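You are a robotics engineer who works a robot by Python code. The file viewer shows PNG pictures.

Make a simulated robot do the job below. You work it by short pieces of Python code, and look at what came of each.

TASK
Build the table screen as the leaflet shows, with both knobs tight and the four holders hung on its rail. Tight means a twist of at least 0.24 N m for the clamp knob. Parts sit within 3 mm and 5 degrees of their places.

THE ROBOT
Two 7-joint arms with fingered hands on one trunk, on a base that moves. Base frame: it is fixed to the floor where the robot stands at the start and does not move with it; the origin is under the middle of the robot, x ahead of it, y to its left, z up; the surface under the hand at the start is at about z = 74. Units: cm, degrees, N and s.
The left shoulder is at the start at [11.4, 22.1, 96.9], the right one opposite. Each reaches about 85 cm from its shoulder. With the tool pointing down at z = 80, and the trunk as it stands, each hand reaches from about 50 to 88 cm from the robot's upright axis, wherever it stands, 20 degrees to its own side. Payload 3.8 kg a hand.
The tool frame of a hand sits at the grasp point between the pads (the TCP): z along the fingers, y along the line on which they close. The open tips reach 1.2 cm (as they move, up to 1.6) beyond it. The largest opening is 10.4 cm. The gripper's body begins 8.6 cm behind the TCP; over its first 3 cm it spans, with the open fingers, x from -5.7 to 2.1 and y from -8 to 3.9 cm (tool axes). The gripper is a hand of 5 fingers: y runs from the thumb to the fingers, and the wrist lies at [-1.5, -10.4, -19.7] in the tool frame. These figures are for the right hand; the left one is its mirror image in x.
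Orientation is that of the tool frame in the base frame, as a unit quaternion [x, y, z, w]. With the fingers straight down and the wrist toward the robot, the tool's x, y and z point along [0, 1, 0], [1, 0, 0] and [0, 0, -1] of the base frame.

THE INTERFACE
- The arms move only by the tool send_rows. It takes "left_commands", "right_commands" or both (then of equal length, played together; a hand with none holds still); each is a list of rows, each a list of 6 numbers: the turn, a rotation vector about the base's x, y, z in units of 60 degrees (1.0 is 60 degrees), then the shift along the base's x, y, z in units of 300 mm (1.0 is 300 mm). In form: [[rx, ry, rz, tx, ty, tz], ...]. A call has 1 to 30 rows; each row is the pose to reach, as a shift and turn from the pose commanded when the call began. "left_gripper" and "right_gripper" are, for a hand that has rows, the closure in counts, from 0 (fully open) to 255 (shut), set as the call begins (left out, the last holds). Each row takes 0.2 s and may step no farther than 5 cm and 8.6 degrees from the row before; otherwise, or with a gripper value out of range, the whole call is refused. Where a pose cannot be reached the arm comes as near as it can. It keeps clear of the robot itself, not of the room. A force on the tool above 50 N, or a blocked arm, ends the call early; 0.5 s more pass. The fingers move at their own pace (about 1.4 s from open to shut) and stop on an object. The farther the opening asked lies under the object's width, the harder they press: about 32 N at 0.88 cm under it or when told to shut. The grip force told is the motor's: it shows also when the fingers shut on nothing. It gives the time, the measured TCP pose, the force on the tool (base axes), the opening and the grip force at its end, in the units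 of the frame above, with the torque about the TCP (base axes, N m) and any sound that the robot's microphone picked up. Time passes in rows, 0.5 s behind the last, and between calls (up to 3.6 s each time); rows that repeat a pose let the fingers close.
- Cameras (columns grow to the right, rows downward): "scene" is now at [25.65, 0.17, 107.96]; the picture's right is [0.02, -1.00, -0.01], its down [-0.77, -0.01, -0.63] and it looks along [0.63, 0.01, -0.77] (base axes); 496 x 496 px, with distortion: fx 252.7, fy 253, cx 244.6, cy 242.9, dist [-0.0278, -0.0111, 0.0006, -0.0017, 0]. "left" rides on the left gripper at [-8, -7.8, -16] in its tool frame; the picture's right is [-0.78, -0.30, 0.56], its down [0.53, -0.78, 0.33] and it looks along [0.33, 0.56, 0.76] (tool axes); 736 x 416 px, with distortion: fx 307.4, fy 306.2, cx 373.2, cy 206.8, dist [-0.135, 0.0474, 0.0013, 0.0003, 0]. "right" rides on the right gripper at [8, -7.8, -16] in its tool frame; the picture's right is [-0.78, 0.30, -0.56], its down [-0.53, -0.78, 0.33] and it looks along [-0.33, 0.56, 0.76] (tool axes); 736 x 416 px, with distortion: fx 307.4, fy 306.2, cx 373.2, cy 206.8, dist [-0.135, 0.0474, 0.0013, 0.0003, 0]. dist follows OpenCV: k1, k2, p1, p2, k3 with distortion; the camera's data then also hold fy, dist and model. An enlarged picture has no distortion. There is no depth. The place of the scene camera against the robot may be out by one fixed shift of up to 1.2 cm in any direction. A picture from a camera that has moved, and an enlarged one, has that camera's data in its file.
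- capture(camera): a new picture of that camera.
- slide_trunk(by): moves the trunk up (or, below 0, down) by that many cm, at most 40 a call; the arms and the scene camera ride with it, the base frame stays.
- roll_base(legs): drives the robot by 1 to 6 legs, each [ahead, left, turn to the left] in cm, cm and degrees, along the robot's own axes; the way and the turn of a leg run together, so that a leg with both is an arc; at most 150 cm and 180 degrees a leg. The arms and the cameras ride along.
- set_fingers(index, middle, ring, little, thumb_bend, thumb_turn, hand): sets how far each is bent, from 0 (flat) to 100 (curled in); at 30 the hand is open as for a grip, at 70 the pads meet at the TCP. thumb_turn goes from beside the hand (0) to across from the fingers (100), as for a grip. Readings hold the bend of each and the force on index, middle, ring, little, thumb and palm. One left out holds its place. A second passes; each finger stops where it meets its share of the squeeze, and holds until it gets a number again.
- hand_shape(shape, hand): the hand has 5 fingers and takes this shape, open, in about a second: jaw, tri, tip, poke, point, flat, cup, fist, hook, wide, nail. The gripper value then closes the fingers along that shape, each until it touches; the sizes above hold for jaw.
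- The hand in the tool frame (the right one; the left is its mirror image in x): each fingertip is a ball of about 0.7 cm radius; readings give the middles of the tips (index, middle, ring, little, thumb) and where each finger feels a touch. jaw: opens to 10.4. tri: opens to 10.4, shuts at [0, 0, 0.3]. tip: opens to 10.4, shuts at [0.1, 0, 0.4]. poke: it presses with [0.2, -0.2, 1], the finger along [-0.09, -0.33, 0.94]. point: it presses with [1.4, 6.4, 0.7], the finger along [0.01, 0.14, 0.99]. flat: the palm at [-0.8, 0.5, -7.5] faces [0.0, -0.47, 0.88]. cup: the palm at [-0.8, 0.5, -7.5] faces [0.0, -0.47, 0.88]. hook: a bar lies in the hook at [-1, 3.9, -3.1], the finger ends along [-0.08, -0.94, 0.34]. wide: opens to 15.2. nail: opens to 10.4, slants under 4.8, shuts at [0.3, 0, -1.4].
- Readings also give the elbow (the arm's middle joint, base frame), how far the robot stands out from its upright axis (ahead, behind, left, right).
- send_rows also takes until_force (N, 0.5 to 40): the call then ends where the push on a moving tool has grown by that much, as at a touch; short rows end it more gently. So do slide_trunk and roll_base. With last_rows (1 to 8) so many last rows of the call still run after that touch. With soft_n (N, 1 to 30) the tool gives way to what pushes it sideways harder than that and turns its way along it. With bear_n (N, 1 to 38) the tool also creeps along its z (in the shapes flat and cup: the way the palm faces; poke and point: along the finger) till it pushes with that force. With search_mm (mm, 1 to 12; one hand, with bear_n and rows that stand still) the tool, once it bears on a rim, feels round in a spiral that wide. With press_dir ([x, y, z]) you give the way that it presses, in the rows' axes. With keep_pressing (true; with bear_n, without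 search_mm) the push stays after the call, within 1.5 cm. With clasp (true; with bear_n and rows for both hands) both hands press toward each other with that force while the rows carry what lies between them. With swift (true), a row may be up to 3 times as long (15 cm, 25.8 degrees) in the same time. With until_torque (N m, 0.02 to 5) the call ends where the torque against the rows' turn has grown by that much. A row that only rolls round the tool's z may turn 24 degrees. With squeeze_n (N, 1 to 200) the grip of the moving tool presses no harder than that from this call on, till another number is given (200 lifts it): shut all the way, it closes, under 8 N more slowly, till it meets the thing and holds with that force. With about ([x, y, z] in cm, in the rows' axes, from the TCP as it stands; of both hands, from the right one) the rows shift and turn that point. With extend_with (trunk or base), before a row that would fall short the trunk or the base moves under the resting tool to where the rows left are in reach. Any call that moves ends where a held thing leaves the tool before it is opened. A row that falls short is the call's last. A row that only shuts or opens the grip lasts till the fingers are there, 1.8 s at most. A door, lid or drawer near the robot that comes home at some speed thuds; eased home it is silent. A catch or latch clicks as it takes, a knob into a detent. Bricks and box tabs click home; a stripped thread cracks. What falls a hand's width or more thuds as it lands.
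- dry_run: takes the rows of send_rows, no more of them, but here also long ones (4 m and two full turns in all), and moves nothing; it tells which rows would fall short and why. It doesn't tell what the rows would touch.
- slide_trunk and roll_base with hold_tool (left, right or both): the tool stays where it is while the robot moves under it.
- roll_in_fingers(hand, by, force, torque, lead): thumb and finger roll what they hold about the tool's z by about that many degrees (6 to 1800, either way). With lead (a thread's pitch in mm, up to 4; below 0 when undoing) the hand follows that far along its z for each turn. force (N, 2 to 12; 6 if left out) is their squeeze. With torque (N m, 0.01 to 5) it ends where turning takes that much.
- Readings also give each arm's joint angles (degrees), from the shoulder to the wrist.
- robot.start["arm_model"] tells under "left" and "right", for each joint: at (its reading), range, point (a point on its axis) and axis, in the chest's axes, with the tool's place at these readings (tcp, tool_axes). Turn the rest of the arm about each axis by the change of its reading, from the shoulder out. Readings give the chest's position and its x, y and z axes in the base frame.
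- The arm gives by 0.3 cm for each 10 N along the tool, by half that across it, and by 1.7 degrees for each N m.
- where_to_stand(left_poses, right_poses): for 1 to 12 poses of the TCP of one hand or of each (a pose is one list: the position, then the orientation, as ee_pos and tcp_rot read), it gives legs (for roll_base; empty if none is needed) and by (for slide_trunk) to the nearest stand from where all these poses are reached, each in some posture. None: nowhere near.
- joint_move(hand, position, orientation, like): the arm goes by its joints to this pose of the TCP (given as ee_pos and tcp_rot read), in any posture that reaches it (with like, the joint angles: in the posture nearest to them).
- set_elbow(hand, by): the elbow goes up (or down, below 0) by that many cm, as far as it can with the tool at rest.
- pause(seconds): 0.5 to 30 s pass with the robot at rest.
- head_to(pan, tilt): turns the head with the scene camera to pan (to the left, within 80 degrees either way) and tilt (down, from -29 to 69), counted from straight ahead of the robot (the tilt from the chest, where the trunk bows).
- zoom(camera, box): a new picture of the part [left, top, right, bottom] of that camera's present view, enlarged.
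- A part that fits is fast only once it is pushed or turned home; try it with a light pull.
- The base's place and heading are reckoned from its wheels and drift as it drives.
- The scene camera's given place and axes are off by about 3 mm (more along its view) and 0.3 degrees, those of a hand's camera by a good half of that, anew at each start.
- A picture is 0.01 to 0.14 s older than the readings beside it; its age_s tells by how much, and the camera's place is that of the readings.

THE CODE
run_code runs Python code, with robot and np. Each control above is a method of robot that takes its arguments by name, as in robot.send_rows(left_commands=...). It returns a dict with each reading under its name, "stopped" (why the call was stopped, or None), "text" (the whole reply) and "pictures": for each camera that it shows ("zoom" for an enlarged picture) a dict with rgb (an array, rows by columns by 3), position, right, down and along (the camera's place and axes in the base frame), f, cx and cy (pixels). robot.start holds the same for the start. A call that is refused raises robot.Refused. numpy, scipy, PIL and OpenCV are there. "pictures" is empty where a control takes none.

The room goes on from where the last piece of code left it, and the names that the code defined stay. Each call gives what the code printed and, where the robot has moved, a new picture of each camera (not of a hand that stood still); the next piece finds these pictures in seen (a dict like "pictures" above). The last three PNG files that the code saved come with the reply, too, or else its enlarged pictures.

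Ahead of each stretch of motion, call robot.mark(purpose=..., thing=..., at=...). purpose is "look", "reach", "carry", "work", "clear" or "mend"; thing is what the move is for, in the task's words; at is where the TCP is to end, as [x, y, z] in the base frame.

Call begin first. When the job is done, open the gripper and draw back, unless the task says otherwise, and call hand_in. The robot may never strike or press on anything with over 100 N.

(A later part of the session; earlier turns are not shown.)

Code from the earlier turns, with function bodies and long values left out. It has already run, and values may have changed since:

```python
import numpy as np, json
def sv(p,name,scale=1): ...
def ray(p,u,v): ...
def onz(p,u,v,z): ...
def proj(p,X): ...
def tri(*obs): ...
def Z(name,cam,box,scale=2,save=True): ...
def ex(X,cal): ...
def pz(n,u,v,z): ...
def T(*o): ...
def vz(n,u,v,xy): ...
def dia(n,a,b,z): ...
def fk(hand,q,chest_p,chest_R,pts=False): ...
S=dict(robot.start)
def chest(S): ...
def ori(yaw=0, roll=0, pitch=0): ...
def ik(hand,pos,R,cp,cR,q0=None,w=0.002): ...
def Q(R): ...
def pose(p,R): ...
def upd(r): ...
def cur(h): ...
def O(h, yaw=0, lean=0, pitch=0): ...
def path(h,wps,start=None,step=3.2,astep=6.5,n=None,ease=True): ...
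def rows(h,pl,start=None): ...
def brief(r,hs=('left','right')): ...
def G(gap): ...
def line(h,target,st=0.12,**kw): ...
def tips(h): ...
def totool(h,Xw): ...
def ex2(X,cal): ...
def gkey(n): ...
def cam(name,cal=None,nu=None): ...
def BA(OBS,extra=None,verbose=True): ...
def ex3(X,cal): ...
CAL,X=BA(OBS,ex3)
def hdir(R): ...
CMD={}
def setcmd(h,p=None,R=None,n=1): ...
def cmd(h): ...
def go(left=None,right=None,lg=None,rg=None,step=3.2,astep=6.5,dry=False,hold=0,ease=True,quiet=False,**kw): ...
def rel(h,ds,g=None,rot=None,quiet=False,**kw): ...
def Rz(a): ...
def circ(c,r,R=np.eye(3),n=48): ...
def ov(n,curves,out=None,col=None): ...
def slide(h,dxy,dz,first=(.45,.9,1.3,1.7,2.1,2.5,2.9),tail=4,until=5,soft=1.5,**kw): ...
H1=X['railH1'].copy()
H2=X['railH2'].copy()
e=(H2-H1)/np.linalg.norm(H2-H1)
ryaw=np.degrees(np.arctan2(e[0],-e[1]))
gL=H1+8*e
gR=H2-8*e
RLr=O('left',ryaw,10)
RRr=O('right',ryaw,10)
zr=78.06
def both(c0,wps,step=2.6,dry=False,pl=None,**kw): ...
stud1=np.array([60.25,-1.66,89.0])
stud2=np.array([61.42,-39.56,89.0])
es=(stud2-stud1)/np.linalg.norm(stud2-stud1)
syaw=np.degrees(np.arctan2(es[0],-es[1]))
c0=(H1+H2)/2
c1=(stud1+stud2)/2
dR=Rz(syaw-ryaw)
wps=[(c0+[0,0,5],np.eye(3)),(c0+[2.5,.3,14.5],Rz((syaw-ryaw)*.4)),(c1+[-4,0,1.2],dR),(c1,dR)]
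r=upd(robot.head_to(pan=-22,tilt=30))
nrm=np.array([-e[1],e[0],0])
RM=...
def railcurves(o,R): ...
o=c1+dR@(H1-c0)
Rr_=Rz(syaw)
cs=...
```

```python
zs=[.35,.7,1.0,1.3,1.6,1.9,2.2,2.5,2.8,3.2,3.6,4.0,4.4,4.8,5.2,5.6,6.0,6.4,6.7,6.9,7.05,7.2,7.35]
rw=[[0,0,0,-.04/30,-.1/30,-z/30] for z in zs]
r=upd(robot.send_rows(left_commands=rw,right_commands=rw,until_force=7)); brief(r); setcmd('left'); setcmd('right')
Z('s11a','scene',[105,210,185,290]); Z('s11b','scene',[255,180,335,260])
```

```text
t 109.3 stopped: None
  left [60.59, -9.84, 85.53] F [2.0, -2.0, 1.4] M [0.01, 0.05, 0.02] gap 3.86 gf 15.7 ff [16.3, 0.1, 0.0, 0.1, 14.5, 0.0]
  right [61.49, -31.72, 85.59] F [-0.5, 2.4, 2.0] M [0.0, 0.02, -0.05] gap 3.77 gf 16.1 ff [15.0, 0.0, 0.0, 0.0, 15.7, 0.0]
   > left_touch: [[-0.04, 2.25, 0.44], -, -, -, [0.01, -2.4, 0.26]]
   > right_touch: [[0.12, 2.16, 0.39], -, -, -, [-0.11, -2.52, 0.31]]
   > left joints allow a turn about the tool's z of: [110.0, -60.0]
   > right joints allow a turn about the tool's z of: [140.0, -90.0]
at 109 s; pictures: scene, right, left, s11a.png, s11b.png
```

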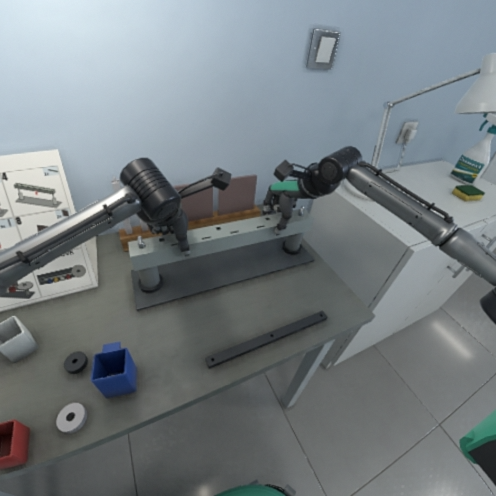

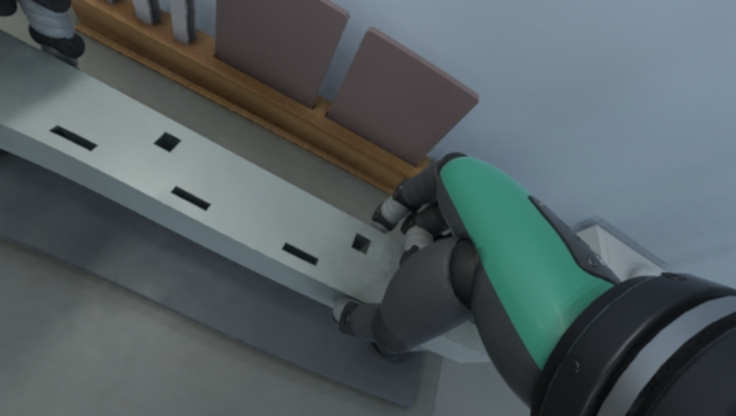

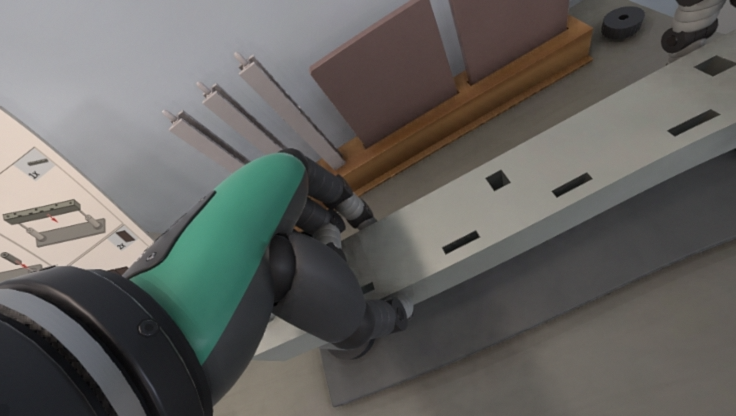

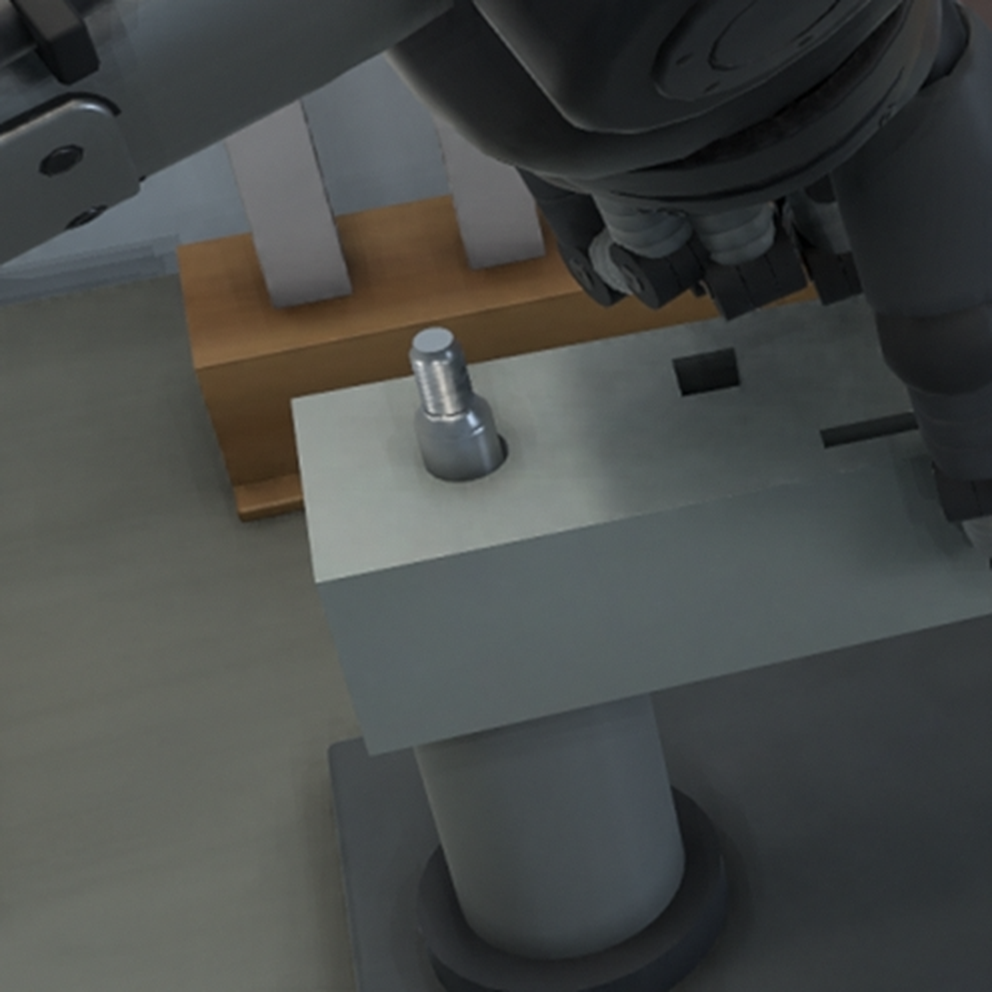

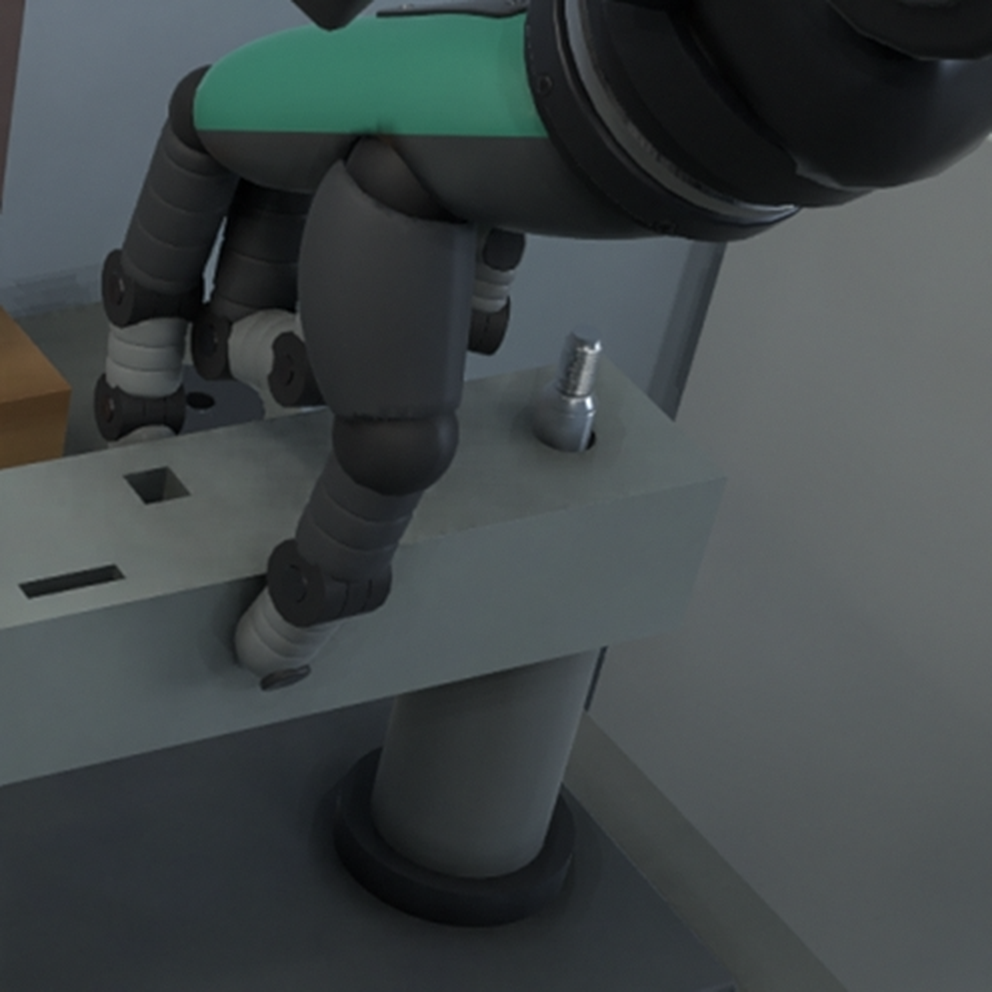

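```python
robot.mark(purpose='clear',thing='rail',at=[58,-9,92])
r=upd(robot.send_rows(left_commands=[[0]*6]*2,right_commands=[[0]*6]*2,left_gripper=G(6.2),right_gripper=G(6.2)))
pl,Rl=cmd('left'); pr,Rr=cmd('right')
sw=X['sw'].copy(); RC=O('left',-28,8)
LW=[(pl+[0,0,5],Rl),((52,0,93),O('left',-8,9)),((39.5,12,87),RC),((sw[0]+.1,sw[1]+.05,81),RC)]
RW=[(pr+[0,0,5],Rr),((54,-32,96),Rr),((48,-32,99),Rr)]
go(left=LW,right=RW,dry=True)
go(left=LW+[((sw[0],sw[1],75.2),RC)],dry=True)
robot.mark(purpose='reach',thing='small collar',at=[37,13.1,75.3])
r=go(left=LW,right=RW)
r=upd(robot.head_to(pan=12,tilt=40))
Z('l11a','left',[330,190,500,360])
```

```text
16 ['left hand would fall short: row 14, 15, 16 (row 14: joint 4 at its end (1 is at the shoulder); short by 0.8 cm and 0.0 degrees; the last pose is in reach with the trunk moved by 5.0 cm; with extend_with the robot looks for a place from which the rows are in reach)']
18 ['left hand would fall short: row 14, 15 (row 14: joint 4 at its end (1 is at the shoulder); short by 1.0 cm and 0.0 degrees; another posture of the arm reaches the last pose; with extend_with the robot looks for a place from which the rows are in reach)']
t 115.3 stopped: None
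  left [38.3, 12.65, 84.12] F [-0.3, -0.5, 0.2] M [0.0, -0.02, -0.02] gap 6.26 gf 0.1 ff [0.0, 0.0, 0.0, 0.1, 0.1, 0.1]
  right [48.21, -31.88, 98.66] F [0.7, -0.4, 0.4] M [0.0, 0.0, 0.02] gap 6.44 gf 0.1 ff [0.1, 0.1, 0.0, 0.0, 0.0, 0.0]
   > left hand out of reach, approached as far as the arm can: row 15 (row 15: joint 4 at its end (1 is at the shoulder); short by 2.5 cm and 0.0 degrees)
   > left joints allow a turn about the tool's z of: [220.0, 0.0]
   > right joints allow a turn about the tool's z of: [150.0, -120.0]
  err left [ 1.211 -0.502  3.12 ] 0.59 q [57.0, 75.4, -57.5, 143.9, 56.2, -58.9, 45.1]
  err right [ 0.21  0.12 -0.34] 0.34 q [55.0, 91.6, -28.4, 121.5, 87.7, -65.5, 34.2]
at 117 s; pictures: scene, right, left, l11a.png
```

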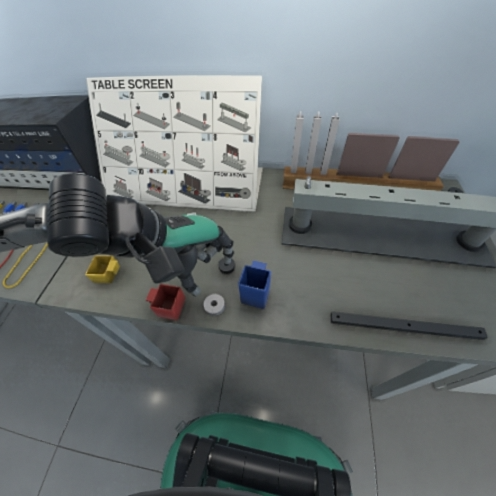

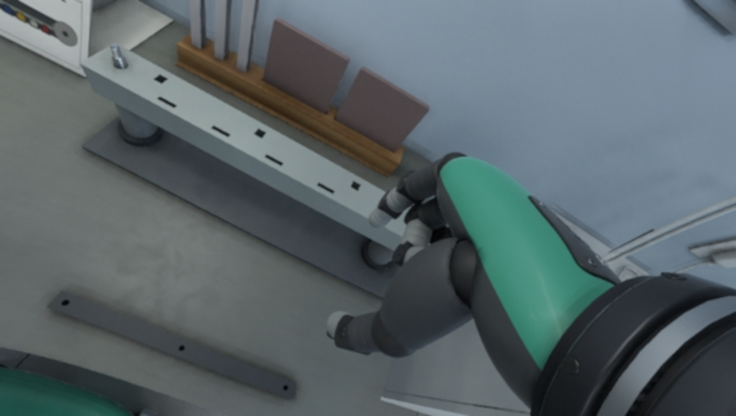

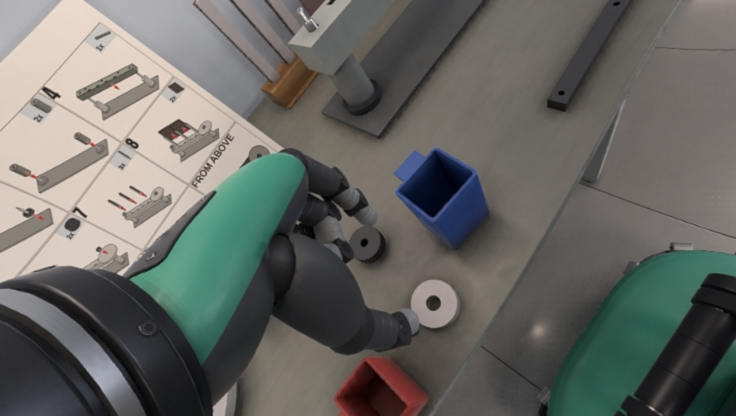

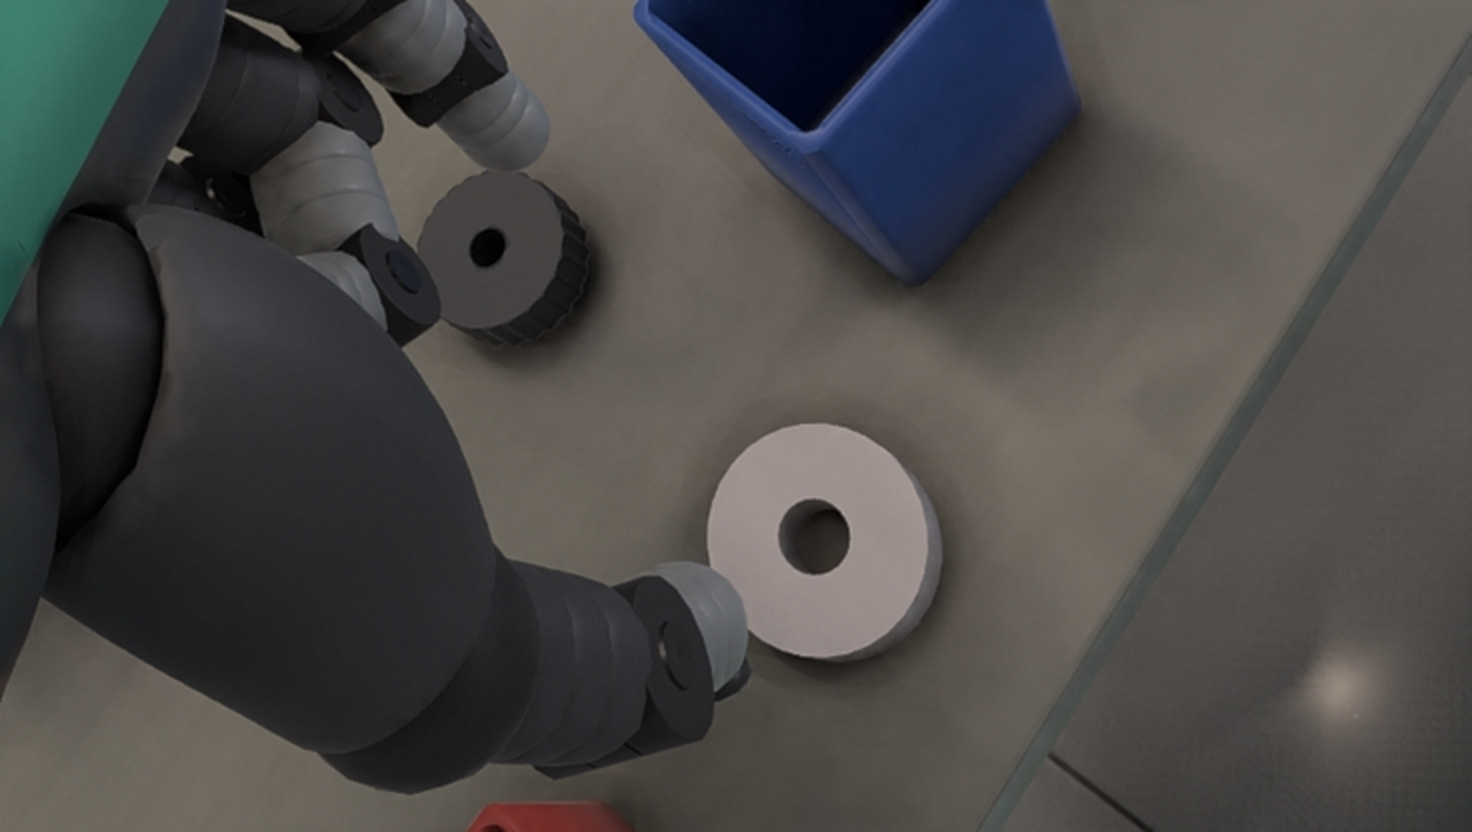

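```python
_go=go
def go(left=None,right=None,dry=False,check=True,**kw):
    if dry: return _go(left=left,right=right,dry=True,**kw)
    if check:
        W={h:w for h,w in (('left',left),('right',right)) if w}
        st={h:cmd(h) for h in W}; a={k:kw[k] for k in ('step','astep','ease') if k in kw}
        N=min(30,max(len(path(h,w,start=st[h],**a)) for h,w in W.items()))
        t=robot.dry_run(**{h+'_commands':rows(h,path(h,w,start=st[h],n=N,**a),st[h]) for h,w in W.items()})['text']
        if 'every row is in reach' not in t: raise RuntimeError(t)
    return _go(left=left,right=right,**kw)
sw=pz('l11a',814.5,536.5,75.3); print(sw,pz('l11a',488,247,75.92), 'blue corner',pz('l11a',811,150,81.5),pz('l11a',636,10,81.5),'red',pz('l11a',490,805,78.6),pz('l11a',610,803,78.6))
for yaw,lean in [(-35,8),(-42,8),(-50,8),(-42,14),(-35,14)]:
    print(yaw,lean); go(left=[((sw[0]+.3,sw[1],80.5),O('left',yaw,lean)),((sw[0]+.1,sw[1],78),),((sw[0]+.1,sw[1],75.2),)],dry=True,step=1.5)
```

```text
[36.912 13.178 75.3  ] [45.775 12.899 75.92 ] blue corner [38.505  8.284 81.5  ] [42.62   7.878 81.5  ] red [37.508 19.507 78.6  ] [36.006 18.067 78.6  ]
-35 8
9 ['every row is in reach']
-42 8
9 ['every row is in reach']
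-50 8
9 ['every row is in reach']
-42 14
9 ['every row is in reach']
-35 14
9 ['every row is in reach']
at 117 s; pictures: scene
```

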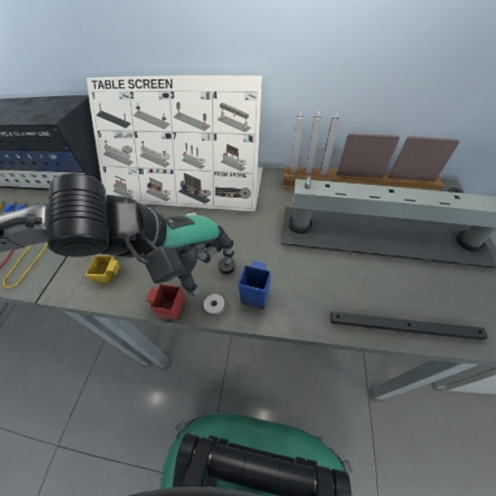

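```python
RC=O('left',-37,8)
tg=sw+0.12*RC[:,1]-0.05*hdir(RC)
r=go(left=[((tg[0]+.2,tg[1],80.5),RC),((tg[0],tg[1],78),),((tg[0],tg[1],75.85),)],step=1.7,lg=G(5.4))
r=rel('left',[[0,0,-.12*i] for i in range(1,8)],until_force=2.5)
print(tips('left'))
r=rel('left',[[0,0,0]]*2,g=255,squeeze_n=9)
Z('l12a','left',[330,200,450,320])
```

```text
t 118.5 stopped: None
  left [37.08, 12.99, 75.81] F [0.3, -0.1, 0.3] M [0.02, -0.03, 0.02] gap 5.42 gf 0.1 ff [0.1, 0.0, 0.0, 0.0, 0.0, 0.0]
   > left joints allow a turn about the tool's z of: [210.0, -120.0]
  err left [ 0.042 -0.156 -0.04 ] 0.26 q [47.2, 75.5, -64.2, 137.5, 49.1, -44.4, 32.9]
t 120.7 stopped: stopped in row 7 (left hand): the force on the tool changed by as much as was asked; the commanded pose now lies on the row's line, as far along as the tool got
  left [37.07, 13.1, 75.16] F [0.5, 0.6, 1.4] M [0.04, 0.05, -0.01] gap 5.45 gf 0.1 ff [0.0, 0.1, 0.0, 0.1, 1.1, 0.0]
   > left_touch: [-, -, -, -, [0.58, -3.82, 1.12]]
   > left joints allow a turn about the tool's z of: [210.0, -80.0]
   > stopped in row 7 (left hand): the force on the tool changed by as much as was asked; the commanded pose now lies on the row's line, as far along as the tool got
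[[39.797 10.985 74.767]
 [37.692 14.487 79.757]
 [38.411 16.146 80.263]
 [39.167 17.172 80.839]
 [34.25  15.139 74.802]]
t 122.6 stopped: None
  left [37.08, 13.12, 75.16] F [-0.1, 0.8, 1.6] M [0.03, 0.02, 0.03] gap 3.15 gf 8.6 ff [8.2, 0.0, 0.1, 0.1, 9.3, 0.1]
   > left_mean force: [-0.36, 0.43, 1.82]
   > left_touch: [[0.15, 1.59, 0.45], -, -, -, [0.04, -2.25, 0.47]]
   > right_mean force: [0.0, -0.2, 0.04]
   > left joints allow a turn about the tool's z of: [210.0, -80.0]
at 123 s; pictures: scene, left, l12a.png
```

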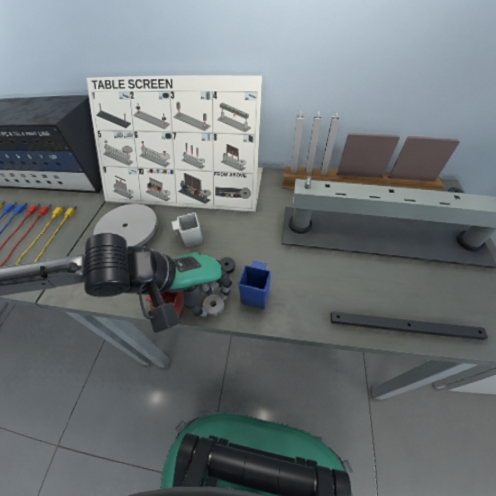

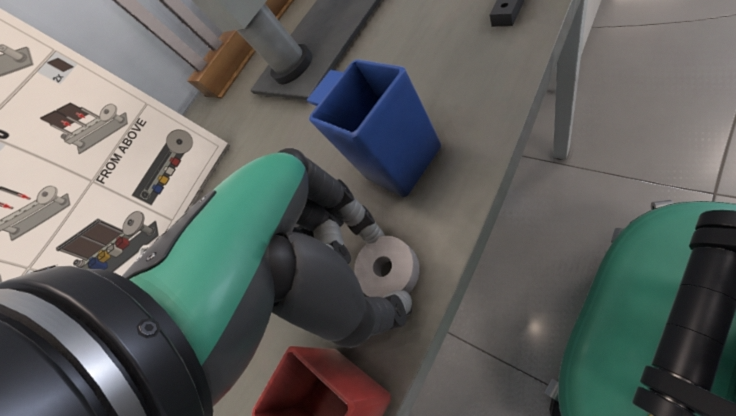

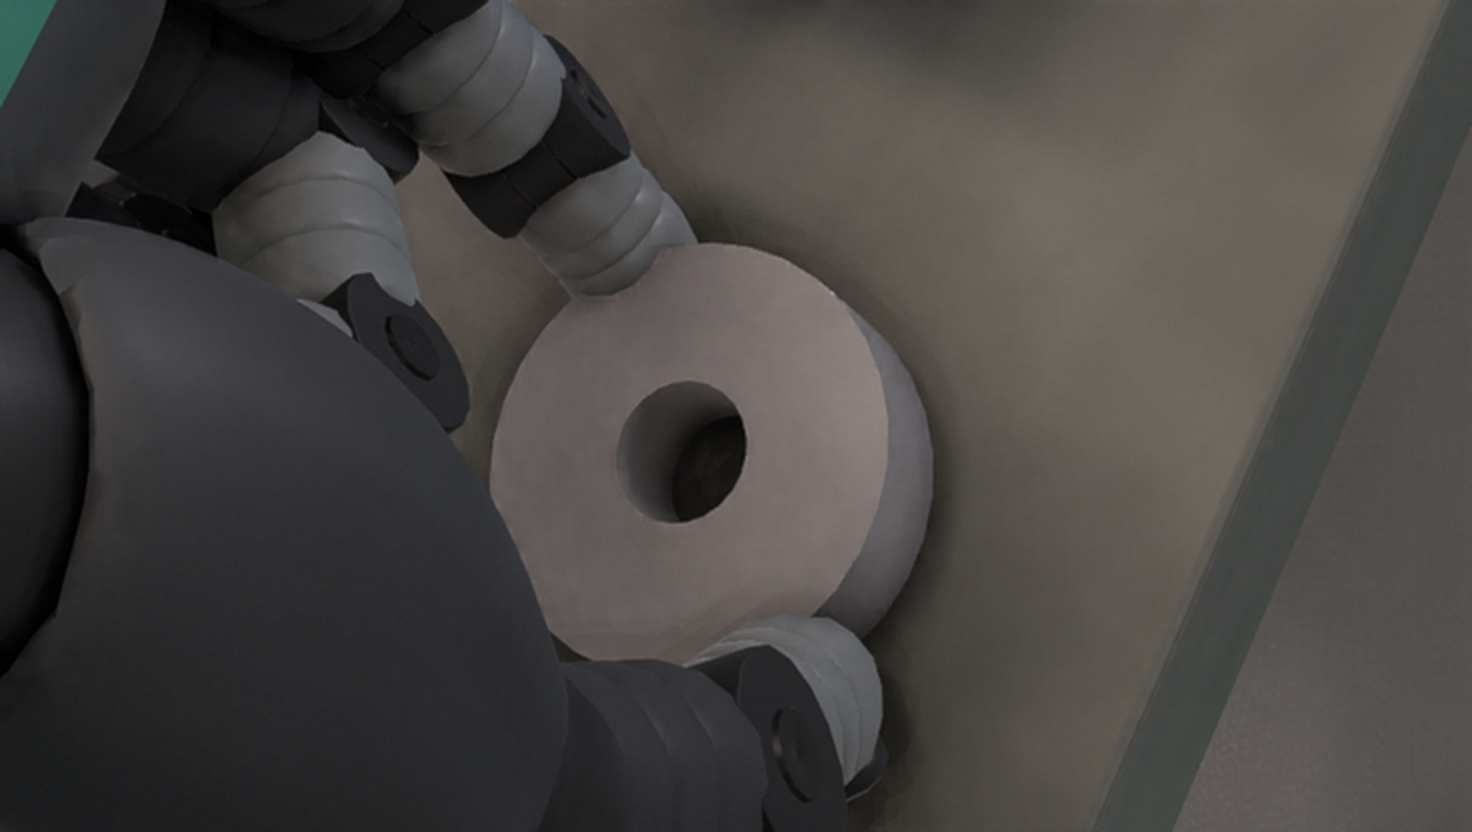

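```python
hc=totool('left',pz('l12a',682,451.5,75.29)); print(hc)
p,R=cmd('left'); R1=Rz(30)@cur('left')[1]
t1=stud1+[0,0,2.0]-R1@hc
robot.mark(purpose='carry',thing='small collar',at=[60.3,-1.6,87.8])
r=go(left=[(p+[0,0,4],R),(p+[3,-.5,10],R),(t1+[-7,4,2],Rz(-8)@R1),(t1+[-.3,.2,.5],R1)])
r=go(left=[(t1,R1),(t1-[0,0,2.0],R1)],step=.6,until_force=3,ease=False)
Z('l12b','left',[340,220,430,310])
```

```text
[ 0.075 -0.457 -0.142]
t 126.0 stopped: None
  left [60.41, -1.6, 91.45] F [0.3, -0.5, -0.3] M [-0.01, 0.01, 0.01] gap 3.07 gf 9.1 ff [8.1, 0.0, 0.0, 0.1, 8.2, 0.0]
   > left_touch: [[0.01, 1.6, 0.39], -, -, -, [-0.09, -2.11, 0.26]]
   > left joints allow a turn about the tool's z of: [110.0, -100.0]
  err left [0.017 0.008 0.08 ] 0.43 q [82.8, 22.5, -64.0, 92.5, 46.1, -80.6, 56.5]
t 127.5 stopped: None
  left [60.7, -1.8, 88.86] F [0.0, 0.6, -0.1] M [0.02, 0.03, -0.04] gap 3.07 gf 8.8 ff [8.1, 0.0, 0.1, 0.1, 8.1, 0.0]
   > left_touch: [[0.09, 1.59, 0.38], -, -, -, [-0.06, -2.08, 0.27]]
   > left joints allow a turn about the tool's z of: [110.0, -100.0]
  err left [ 0.007  0.008 -0.01 ] 0.36 q [80.7, 22.0, -65.3, 91.2, 43.9, -78.4, 56.6]
at 128 s; pictures: scene, left, l12b.png
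```

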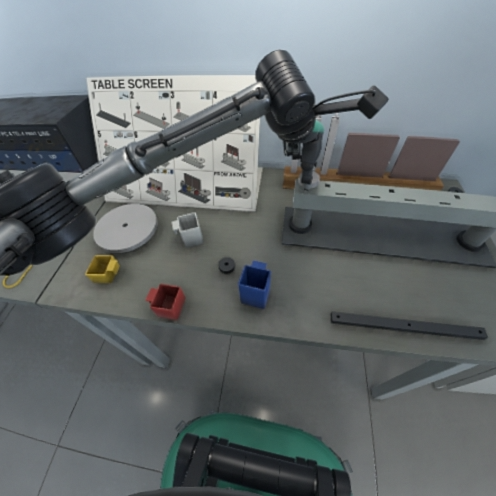

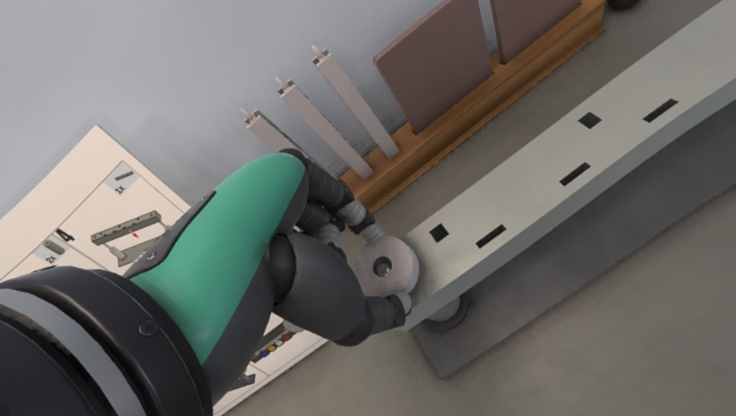

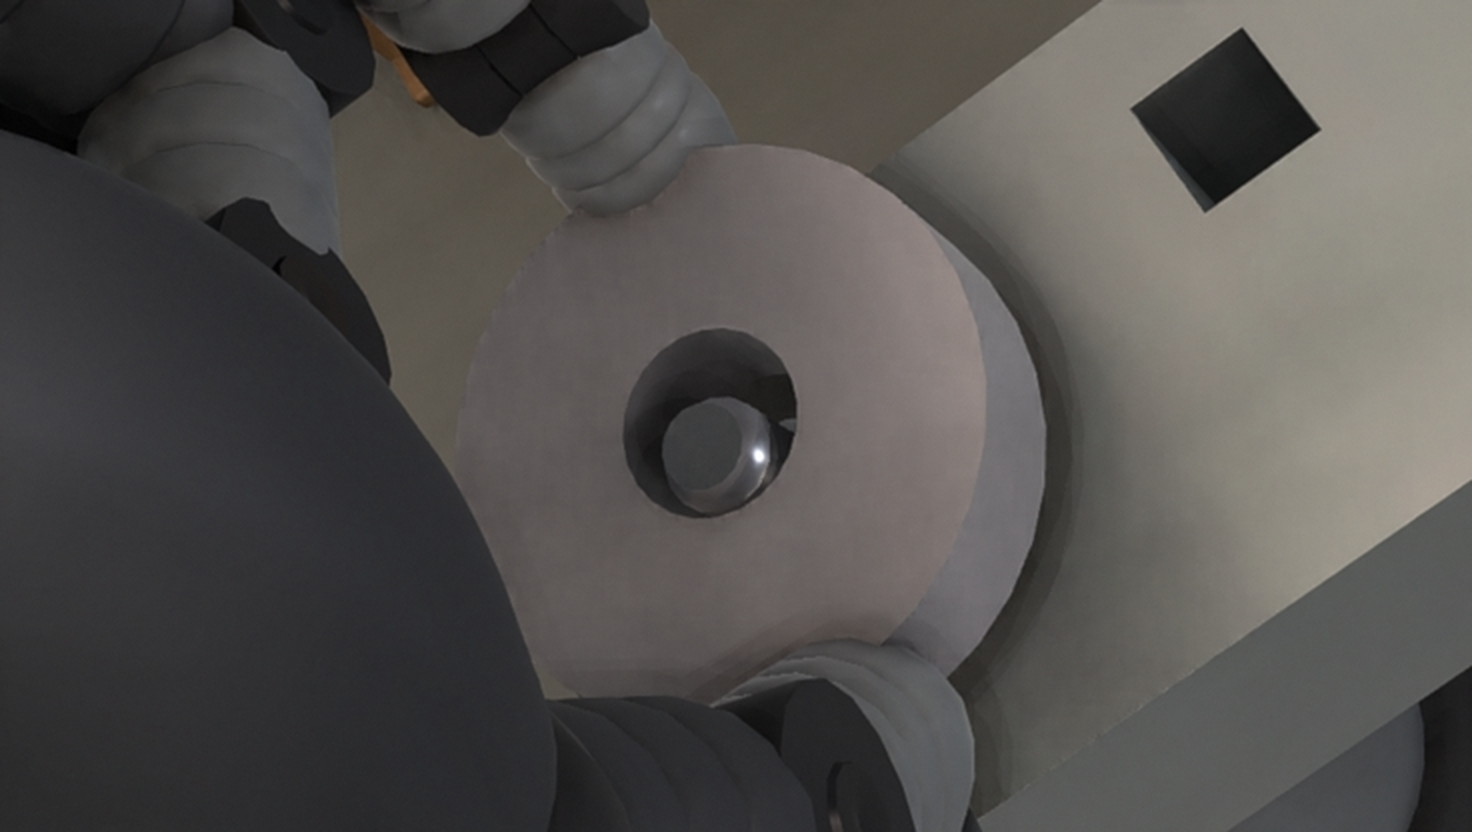

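```python
d=pz('l12b',703,446,89.0)-pz('l12b',710,423,89.0); print(d)
r=rel('left',[[d[0],d[1],-z] for z in (.15,.35,.55,.75,.9,1.02,1.14,1.26,1.38,1.5)],until_force=3.5)
zc=cur('left')[0][2]
if zc<87.95:
    robot.mark(purpose='clear',thing='small collar',at=[55,8,94])
    rel('left',[[0,0,0]]*2,g=G(5.6),quiet=True)
    p,R=cmd('left')
    robot.mark(purpose='reach',thing='large disc',at=[52,39.6,75])
    r=go(left=[(p+[0,0,4.5],R),((53,12,94),O('left',-25,5)),((50,32,90),O('left',-55,0))],lg=None)
    r=upd(robot.hand_shape(shape='wide',hand='left')); print(r['left_fingertips'],r['left_bend'],r['left_finger_gap'])
    r=upd(robot.head_to(pan=45,tilt=30))
    Z('s12a','scene',[160,110,340,290])
```

```text
[-0.111  0.116  0.   ]
t 130.1 stopped: stopped in row 10 (left hand): the force on the tool changed by as much as was asked; the commanded pose now lies on the row's line, as far along as the tool got
  left [60.66, -1.65, 87.83] F [0.2, 0.4, 1.5] M [0.0, 0.0, 0.0] gap 3.04 gf 9.2 ff [8.4, 0.0, 0.0, 0.0, 8.5, 0.0]
   > left_touch: [[0.05, 1.64, 0.36], -, -, -, [-0.09, -2.14, 0.34]]
   > left joints allow a turn about the tool's z of: [110.0, -100.0]
   > stopped in row 10 (left hand): the force on the tool changed by as much as was asked; the commanded pose now lies on the row's line, as far along as the tool got
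t 135.2 stopped: None
  left [49.9, 31.96, 90.07] F [-1.2, 0.4, -0.3] M [0.01, 0.01, -0.02] gap 5.65 gf 0.2 ff [0.1, 0.0, 0.0, 0.1, 0.1, 0.1]
   > left joints allow a turn about the tool's z of: [140.0, -190.0]
  err left [-0.1  -0.04  0.07] 0.28 q [58.2, 79.5, -41.1, 104.3, 105.5, -66.8, -36.4]
[[-0.65, 8.2, -1.36], [1.16, 7.78, -0.99], [2.89, 7.74, -1.3], [4.75, 6.91, -2.93], [0.08, -8.29, -1.4]] [15.0, 20.0, 18.0, 14.0, 0.0, 100.0] 15.06
at 137 s; pictures: scene, left, s12a.png
```

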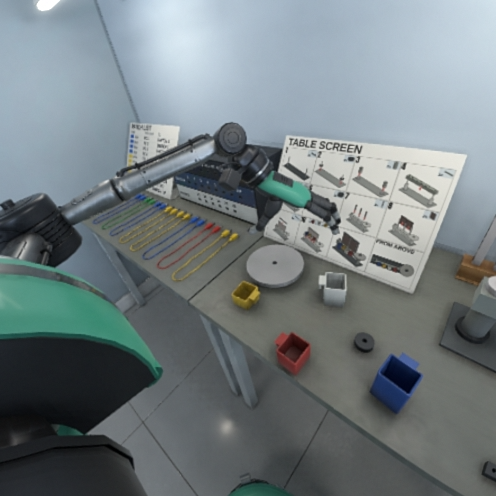

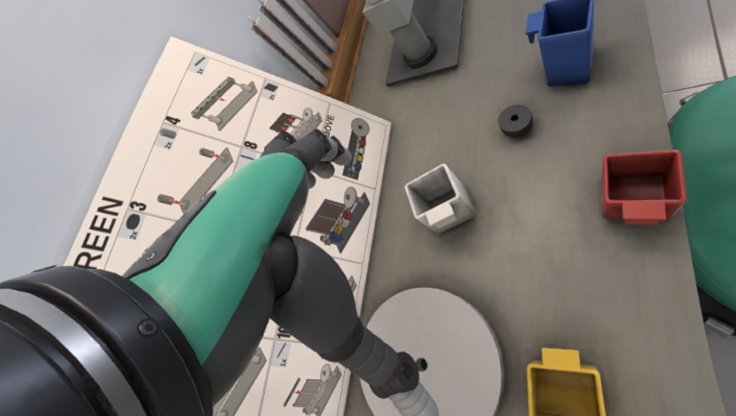

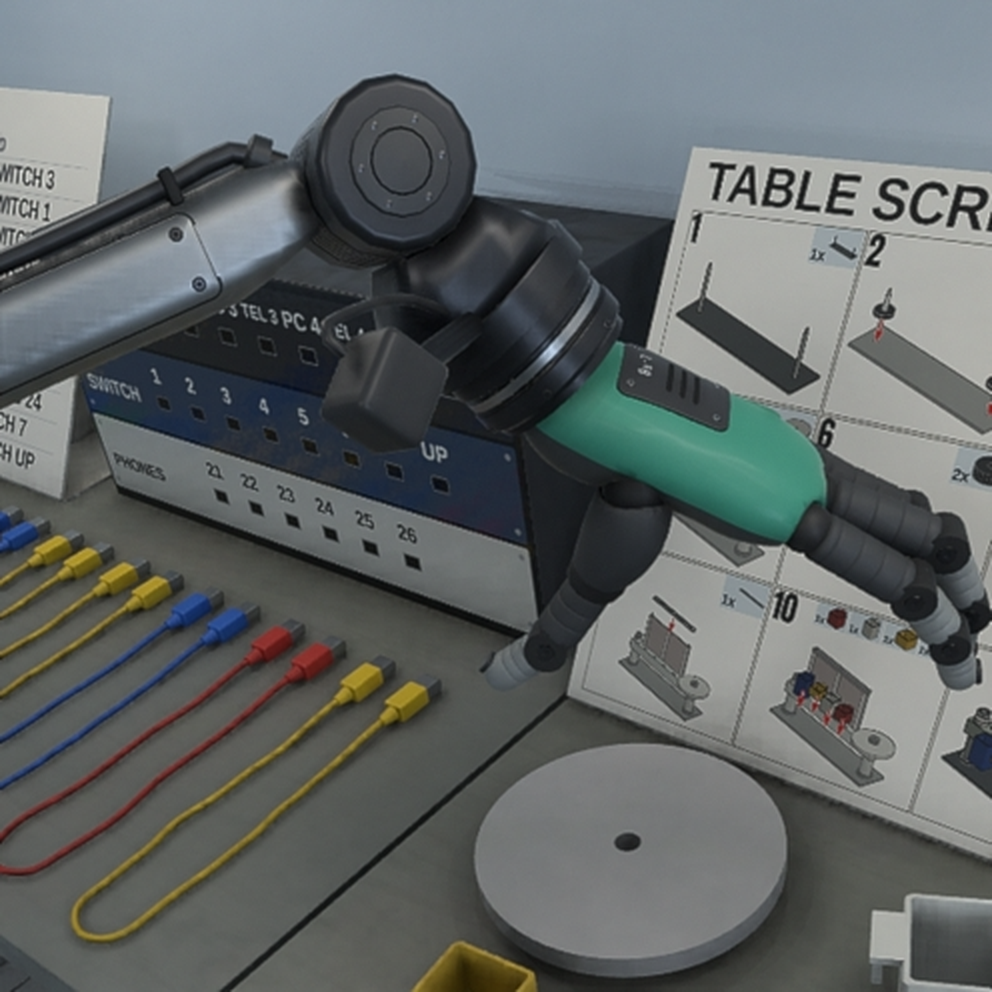

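```python
Z('l13a','left',[340,270,520,416],save=False); Z('s12b','scene',[235,235,315,295],save=False)
dc=np.array([52.07,39.61,76.5])
for n in ('l13a','s12b'): ov(n,[circ(dc,7.475),circ(dc,.65),circ(dc-[0,0,1.2],7.475)],col=(255,0,0))
cp,cR=chest(S)
def reach(h,p,R,by,bx=0,cp=cp,cR=cR):
    q,e_,ea=ik(h,np.array(p,float)-[bx,by,0],R,cp,cR,q0=[60,50,-50,100,55,-65,45])
    return '%s e%.1f/%.0f %s'%(h[0],e_,ea,np.round(q).astype(int))
for by in (12,18,24):
    print(by,reach('right',[53.9,32.7,76.3],O('right',15,14),by),reach('left',[50.2,46.5,76.3],O('left',15,24),by),reach('right',[53.9,32.7,92],O('right',15,14),by))
for by in (-18,-22,-26):
    print(by,reach('right',[61.4,-46.7,91],O('right',0,14),by),reach('left',[61.4,-32.5,91],O('left',0,24),by))
    print('  kn',reach('left',[60.2,-1.6,89],O('left',0,0),by),reach('left',[45.8,12.8,75.5],O('left',0,0),by),reach('right',[78.6,-41.2,75.5],O('right',0,0),by))
    print('  post',reach('left',[77,1.7,96],O('left',0,0),by),reach('left',[61.2,-5.6,106],O('left',0,0),by),reach('left',[62,-30.6,106],O('left',0,0),by))
print(robot.where_to_stand(right_poses=[pose([53.9,32.7,76.3],O('right',15,14))],left_poses=[pose([50.2,46.5,76.3],O('left',15,24))])['text'])
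print('base front',pz('s0',245,460,25),pz('s0',245,460,30))
```

```text
12 r e0.0/0 [ 66  -3 -71  73  26 -65  61] l e0.0/0 [ 47  89 -62 113  58 -25  65] r e0.0/0 [ 82  -4 -65  80  39 -80  62]
18 r e0.0/0 [ 63   8 -69  85  28 -67  60] l e0.0/0 [ 43  83 -56 119  44 -34  78] r e0.0/0 [ 80   7 -63  91  41 -82  61]
24 r e0.0/0 [ 61  18 -66  94  30 -67  57] l e0.0/0 [ 37  74 -48 123  35 -45  82] r e0.0/0 [ 77  17 -61 100  45 -82  58]
-18 r e0.0/0 [ 65  60 -42  96  68 -68  31] l e0.0/0 [ 78   4 -60  78  36 -74  70]
  kn l e0.0/0 [ 73  44 -55 104  44 -83  48] l e0.0/0 [ 46  86 -60 127  38 -48  60] r e0.3/1 [ 85   7 -55  11  53 -42   3]
  post l e0.0/0 [ 96  18 -56  42  50 -71  19] l e0.0/0 [ 95  31 -53  91  54 -99  45] l e0.0/0 [106 -11 -62  53  44 -94  54]
-22 r e0.0/0 [ 67  56 -44  99  64 -70  37] l e0.0/0 [ 76  10 -59  85  38 -74  68]
  kn l e0.0/0 [ 71  49 -52 104  47 -80  44] l e0.0/0 [ 48  91 -63 123  43 -41  55] r e0.3/1 [ 85   4 -56  11  50 -42   9]
  post l e0.0/0 [ 96  21 -55  41  52 -70  14] l e0.0/0 [ 94  37 -51  93  55 -98  41] l e0.0/0 [104  -3 -61  63  46 -97  54]
-26 r e0.0/0 [ 68  52 -46 100  59 -72  42] l e0.0/0 [ 74  17 -57  90  40 -74  66]
  kn l e0.0/0 [ 69  54 -50 104  51 -77  40] l e0.0/0 [ 50  95 -65 119  50 -35  48] r e0.4/1 [ 86   0 -60  11  49 -42  14]
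  post l e0.0/0 [ 96  24 -54  39  53 -69   9] l e0.0/0 [ 92  41 -49  93  57 -97  37] l e0.0/0 [102   5 -60  71  47 -98  53]
legs: [[7.5, 7.5, 0.0]]
by: -10.0
base front [23.032 -0.258 25.   ] [23.208 -0.28  30.   ]
at 137 s; pictures: scene, l13a_o.png, s12b_o.png
```

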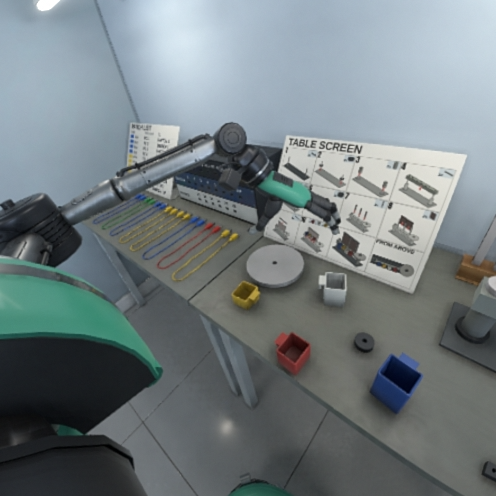

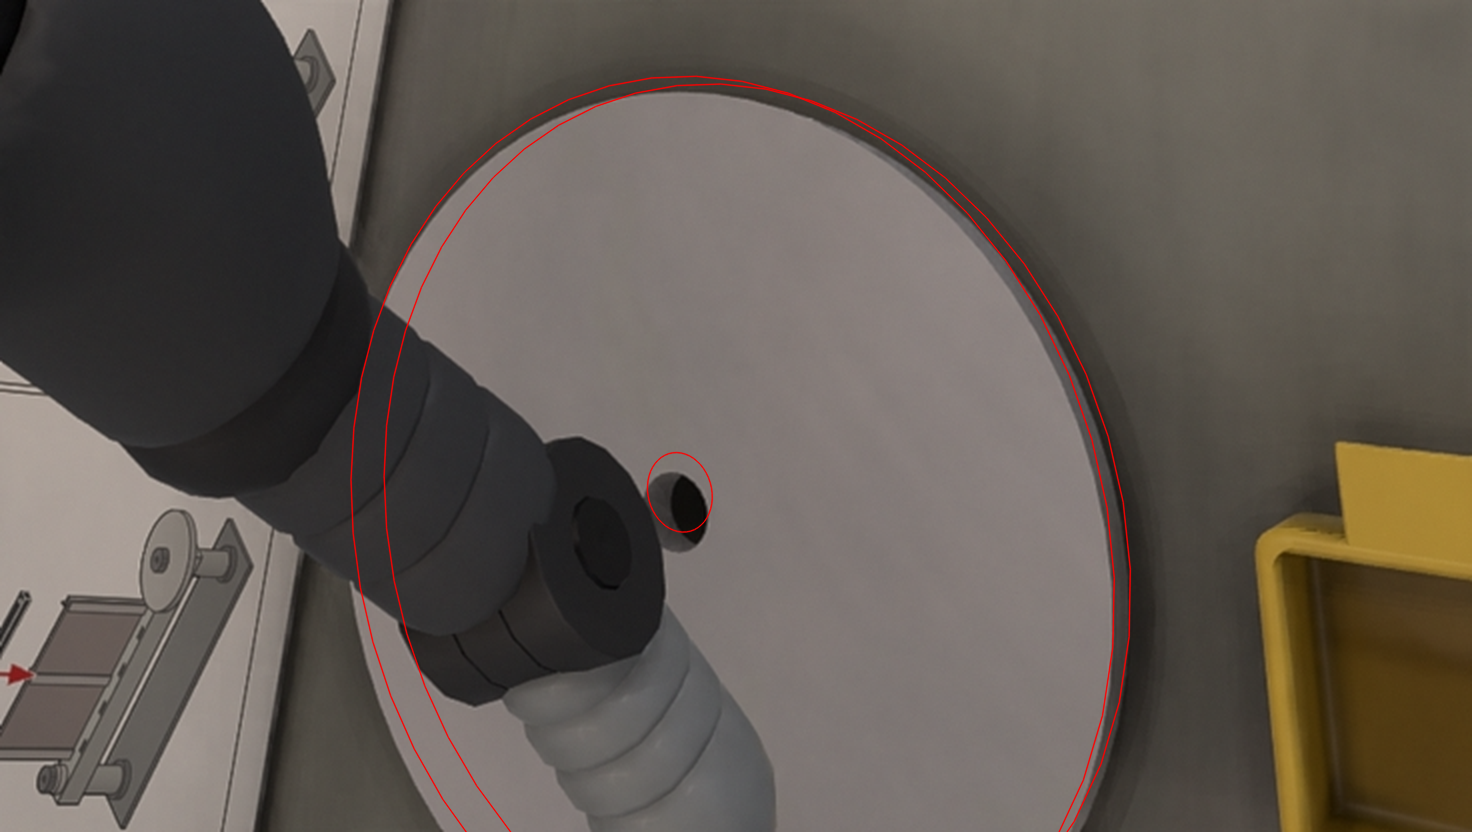

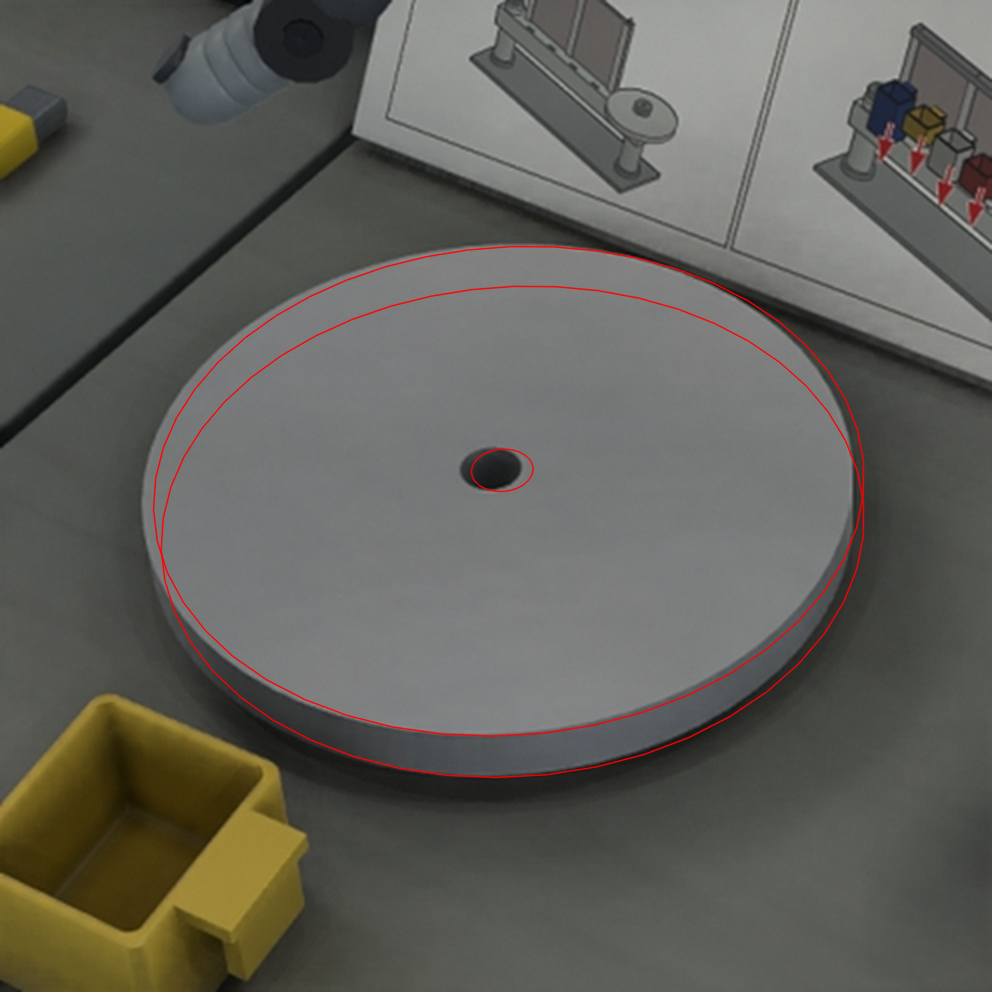

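```python
robot.mark(purpose='reach',thing='large disc',at=[50.1,47,76.3])
r=upd(robot.hand_shape(shape='tip',hand='left'))
r=upd(robot.roll_base(legs=[[0,20,0]])); brief(r); print(r['robot x, y, heading'])
setcmd('left'); setcmd('right')
r=upd(robot.head_to(pan=25,tilt=38))
Z('s13a','scene',[160,150,330,320])
RDl=O('left',14,24); RDr=O('right',14,14)
ax=Rz(14)@np.array([0,1,0.])
dc=np.array([52.0,39.9,76.5])
LW=[(dc+8.3*ax+[0,0,6],RDl)]; RW=[((50,10,96),O('right',10,12)),(dc-8.5*ax+[0,0,13],RDr),(dc-8.3*ax+[0,0,6],RDr)]
go(left=LW+[(dc+8*ax-[0,0,.3],)],right=RW+[(dc-8*ax-[0,0,.3],)],dry=True)
```

```text
t 140.5 stopped: None
  left [49.59, 52.85, 89.93] F [0.7, -0.4, 0.4] M [-0.02, 0.03, 0.0] gap 9.66 gf 0.1 ff [0.0, 0.1, 0.0, 0.0, 0.0, 0.0]
  right [48.37, -11.06, 98.71] F [-0.4, 0.8, -1.2] M [0.03, -0.02, -0.01] gap 6.44 gf 0.1 ff [0.0, 0.1, 0.0, 0.0, 0.0, 0.1]
[0.05, 20.93, 0.0]
20 ['every row is in reach']
at 143 s; pictures: scene, right, left, s13a.png
```

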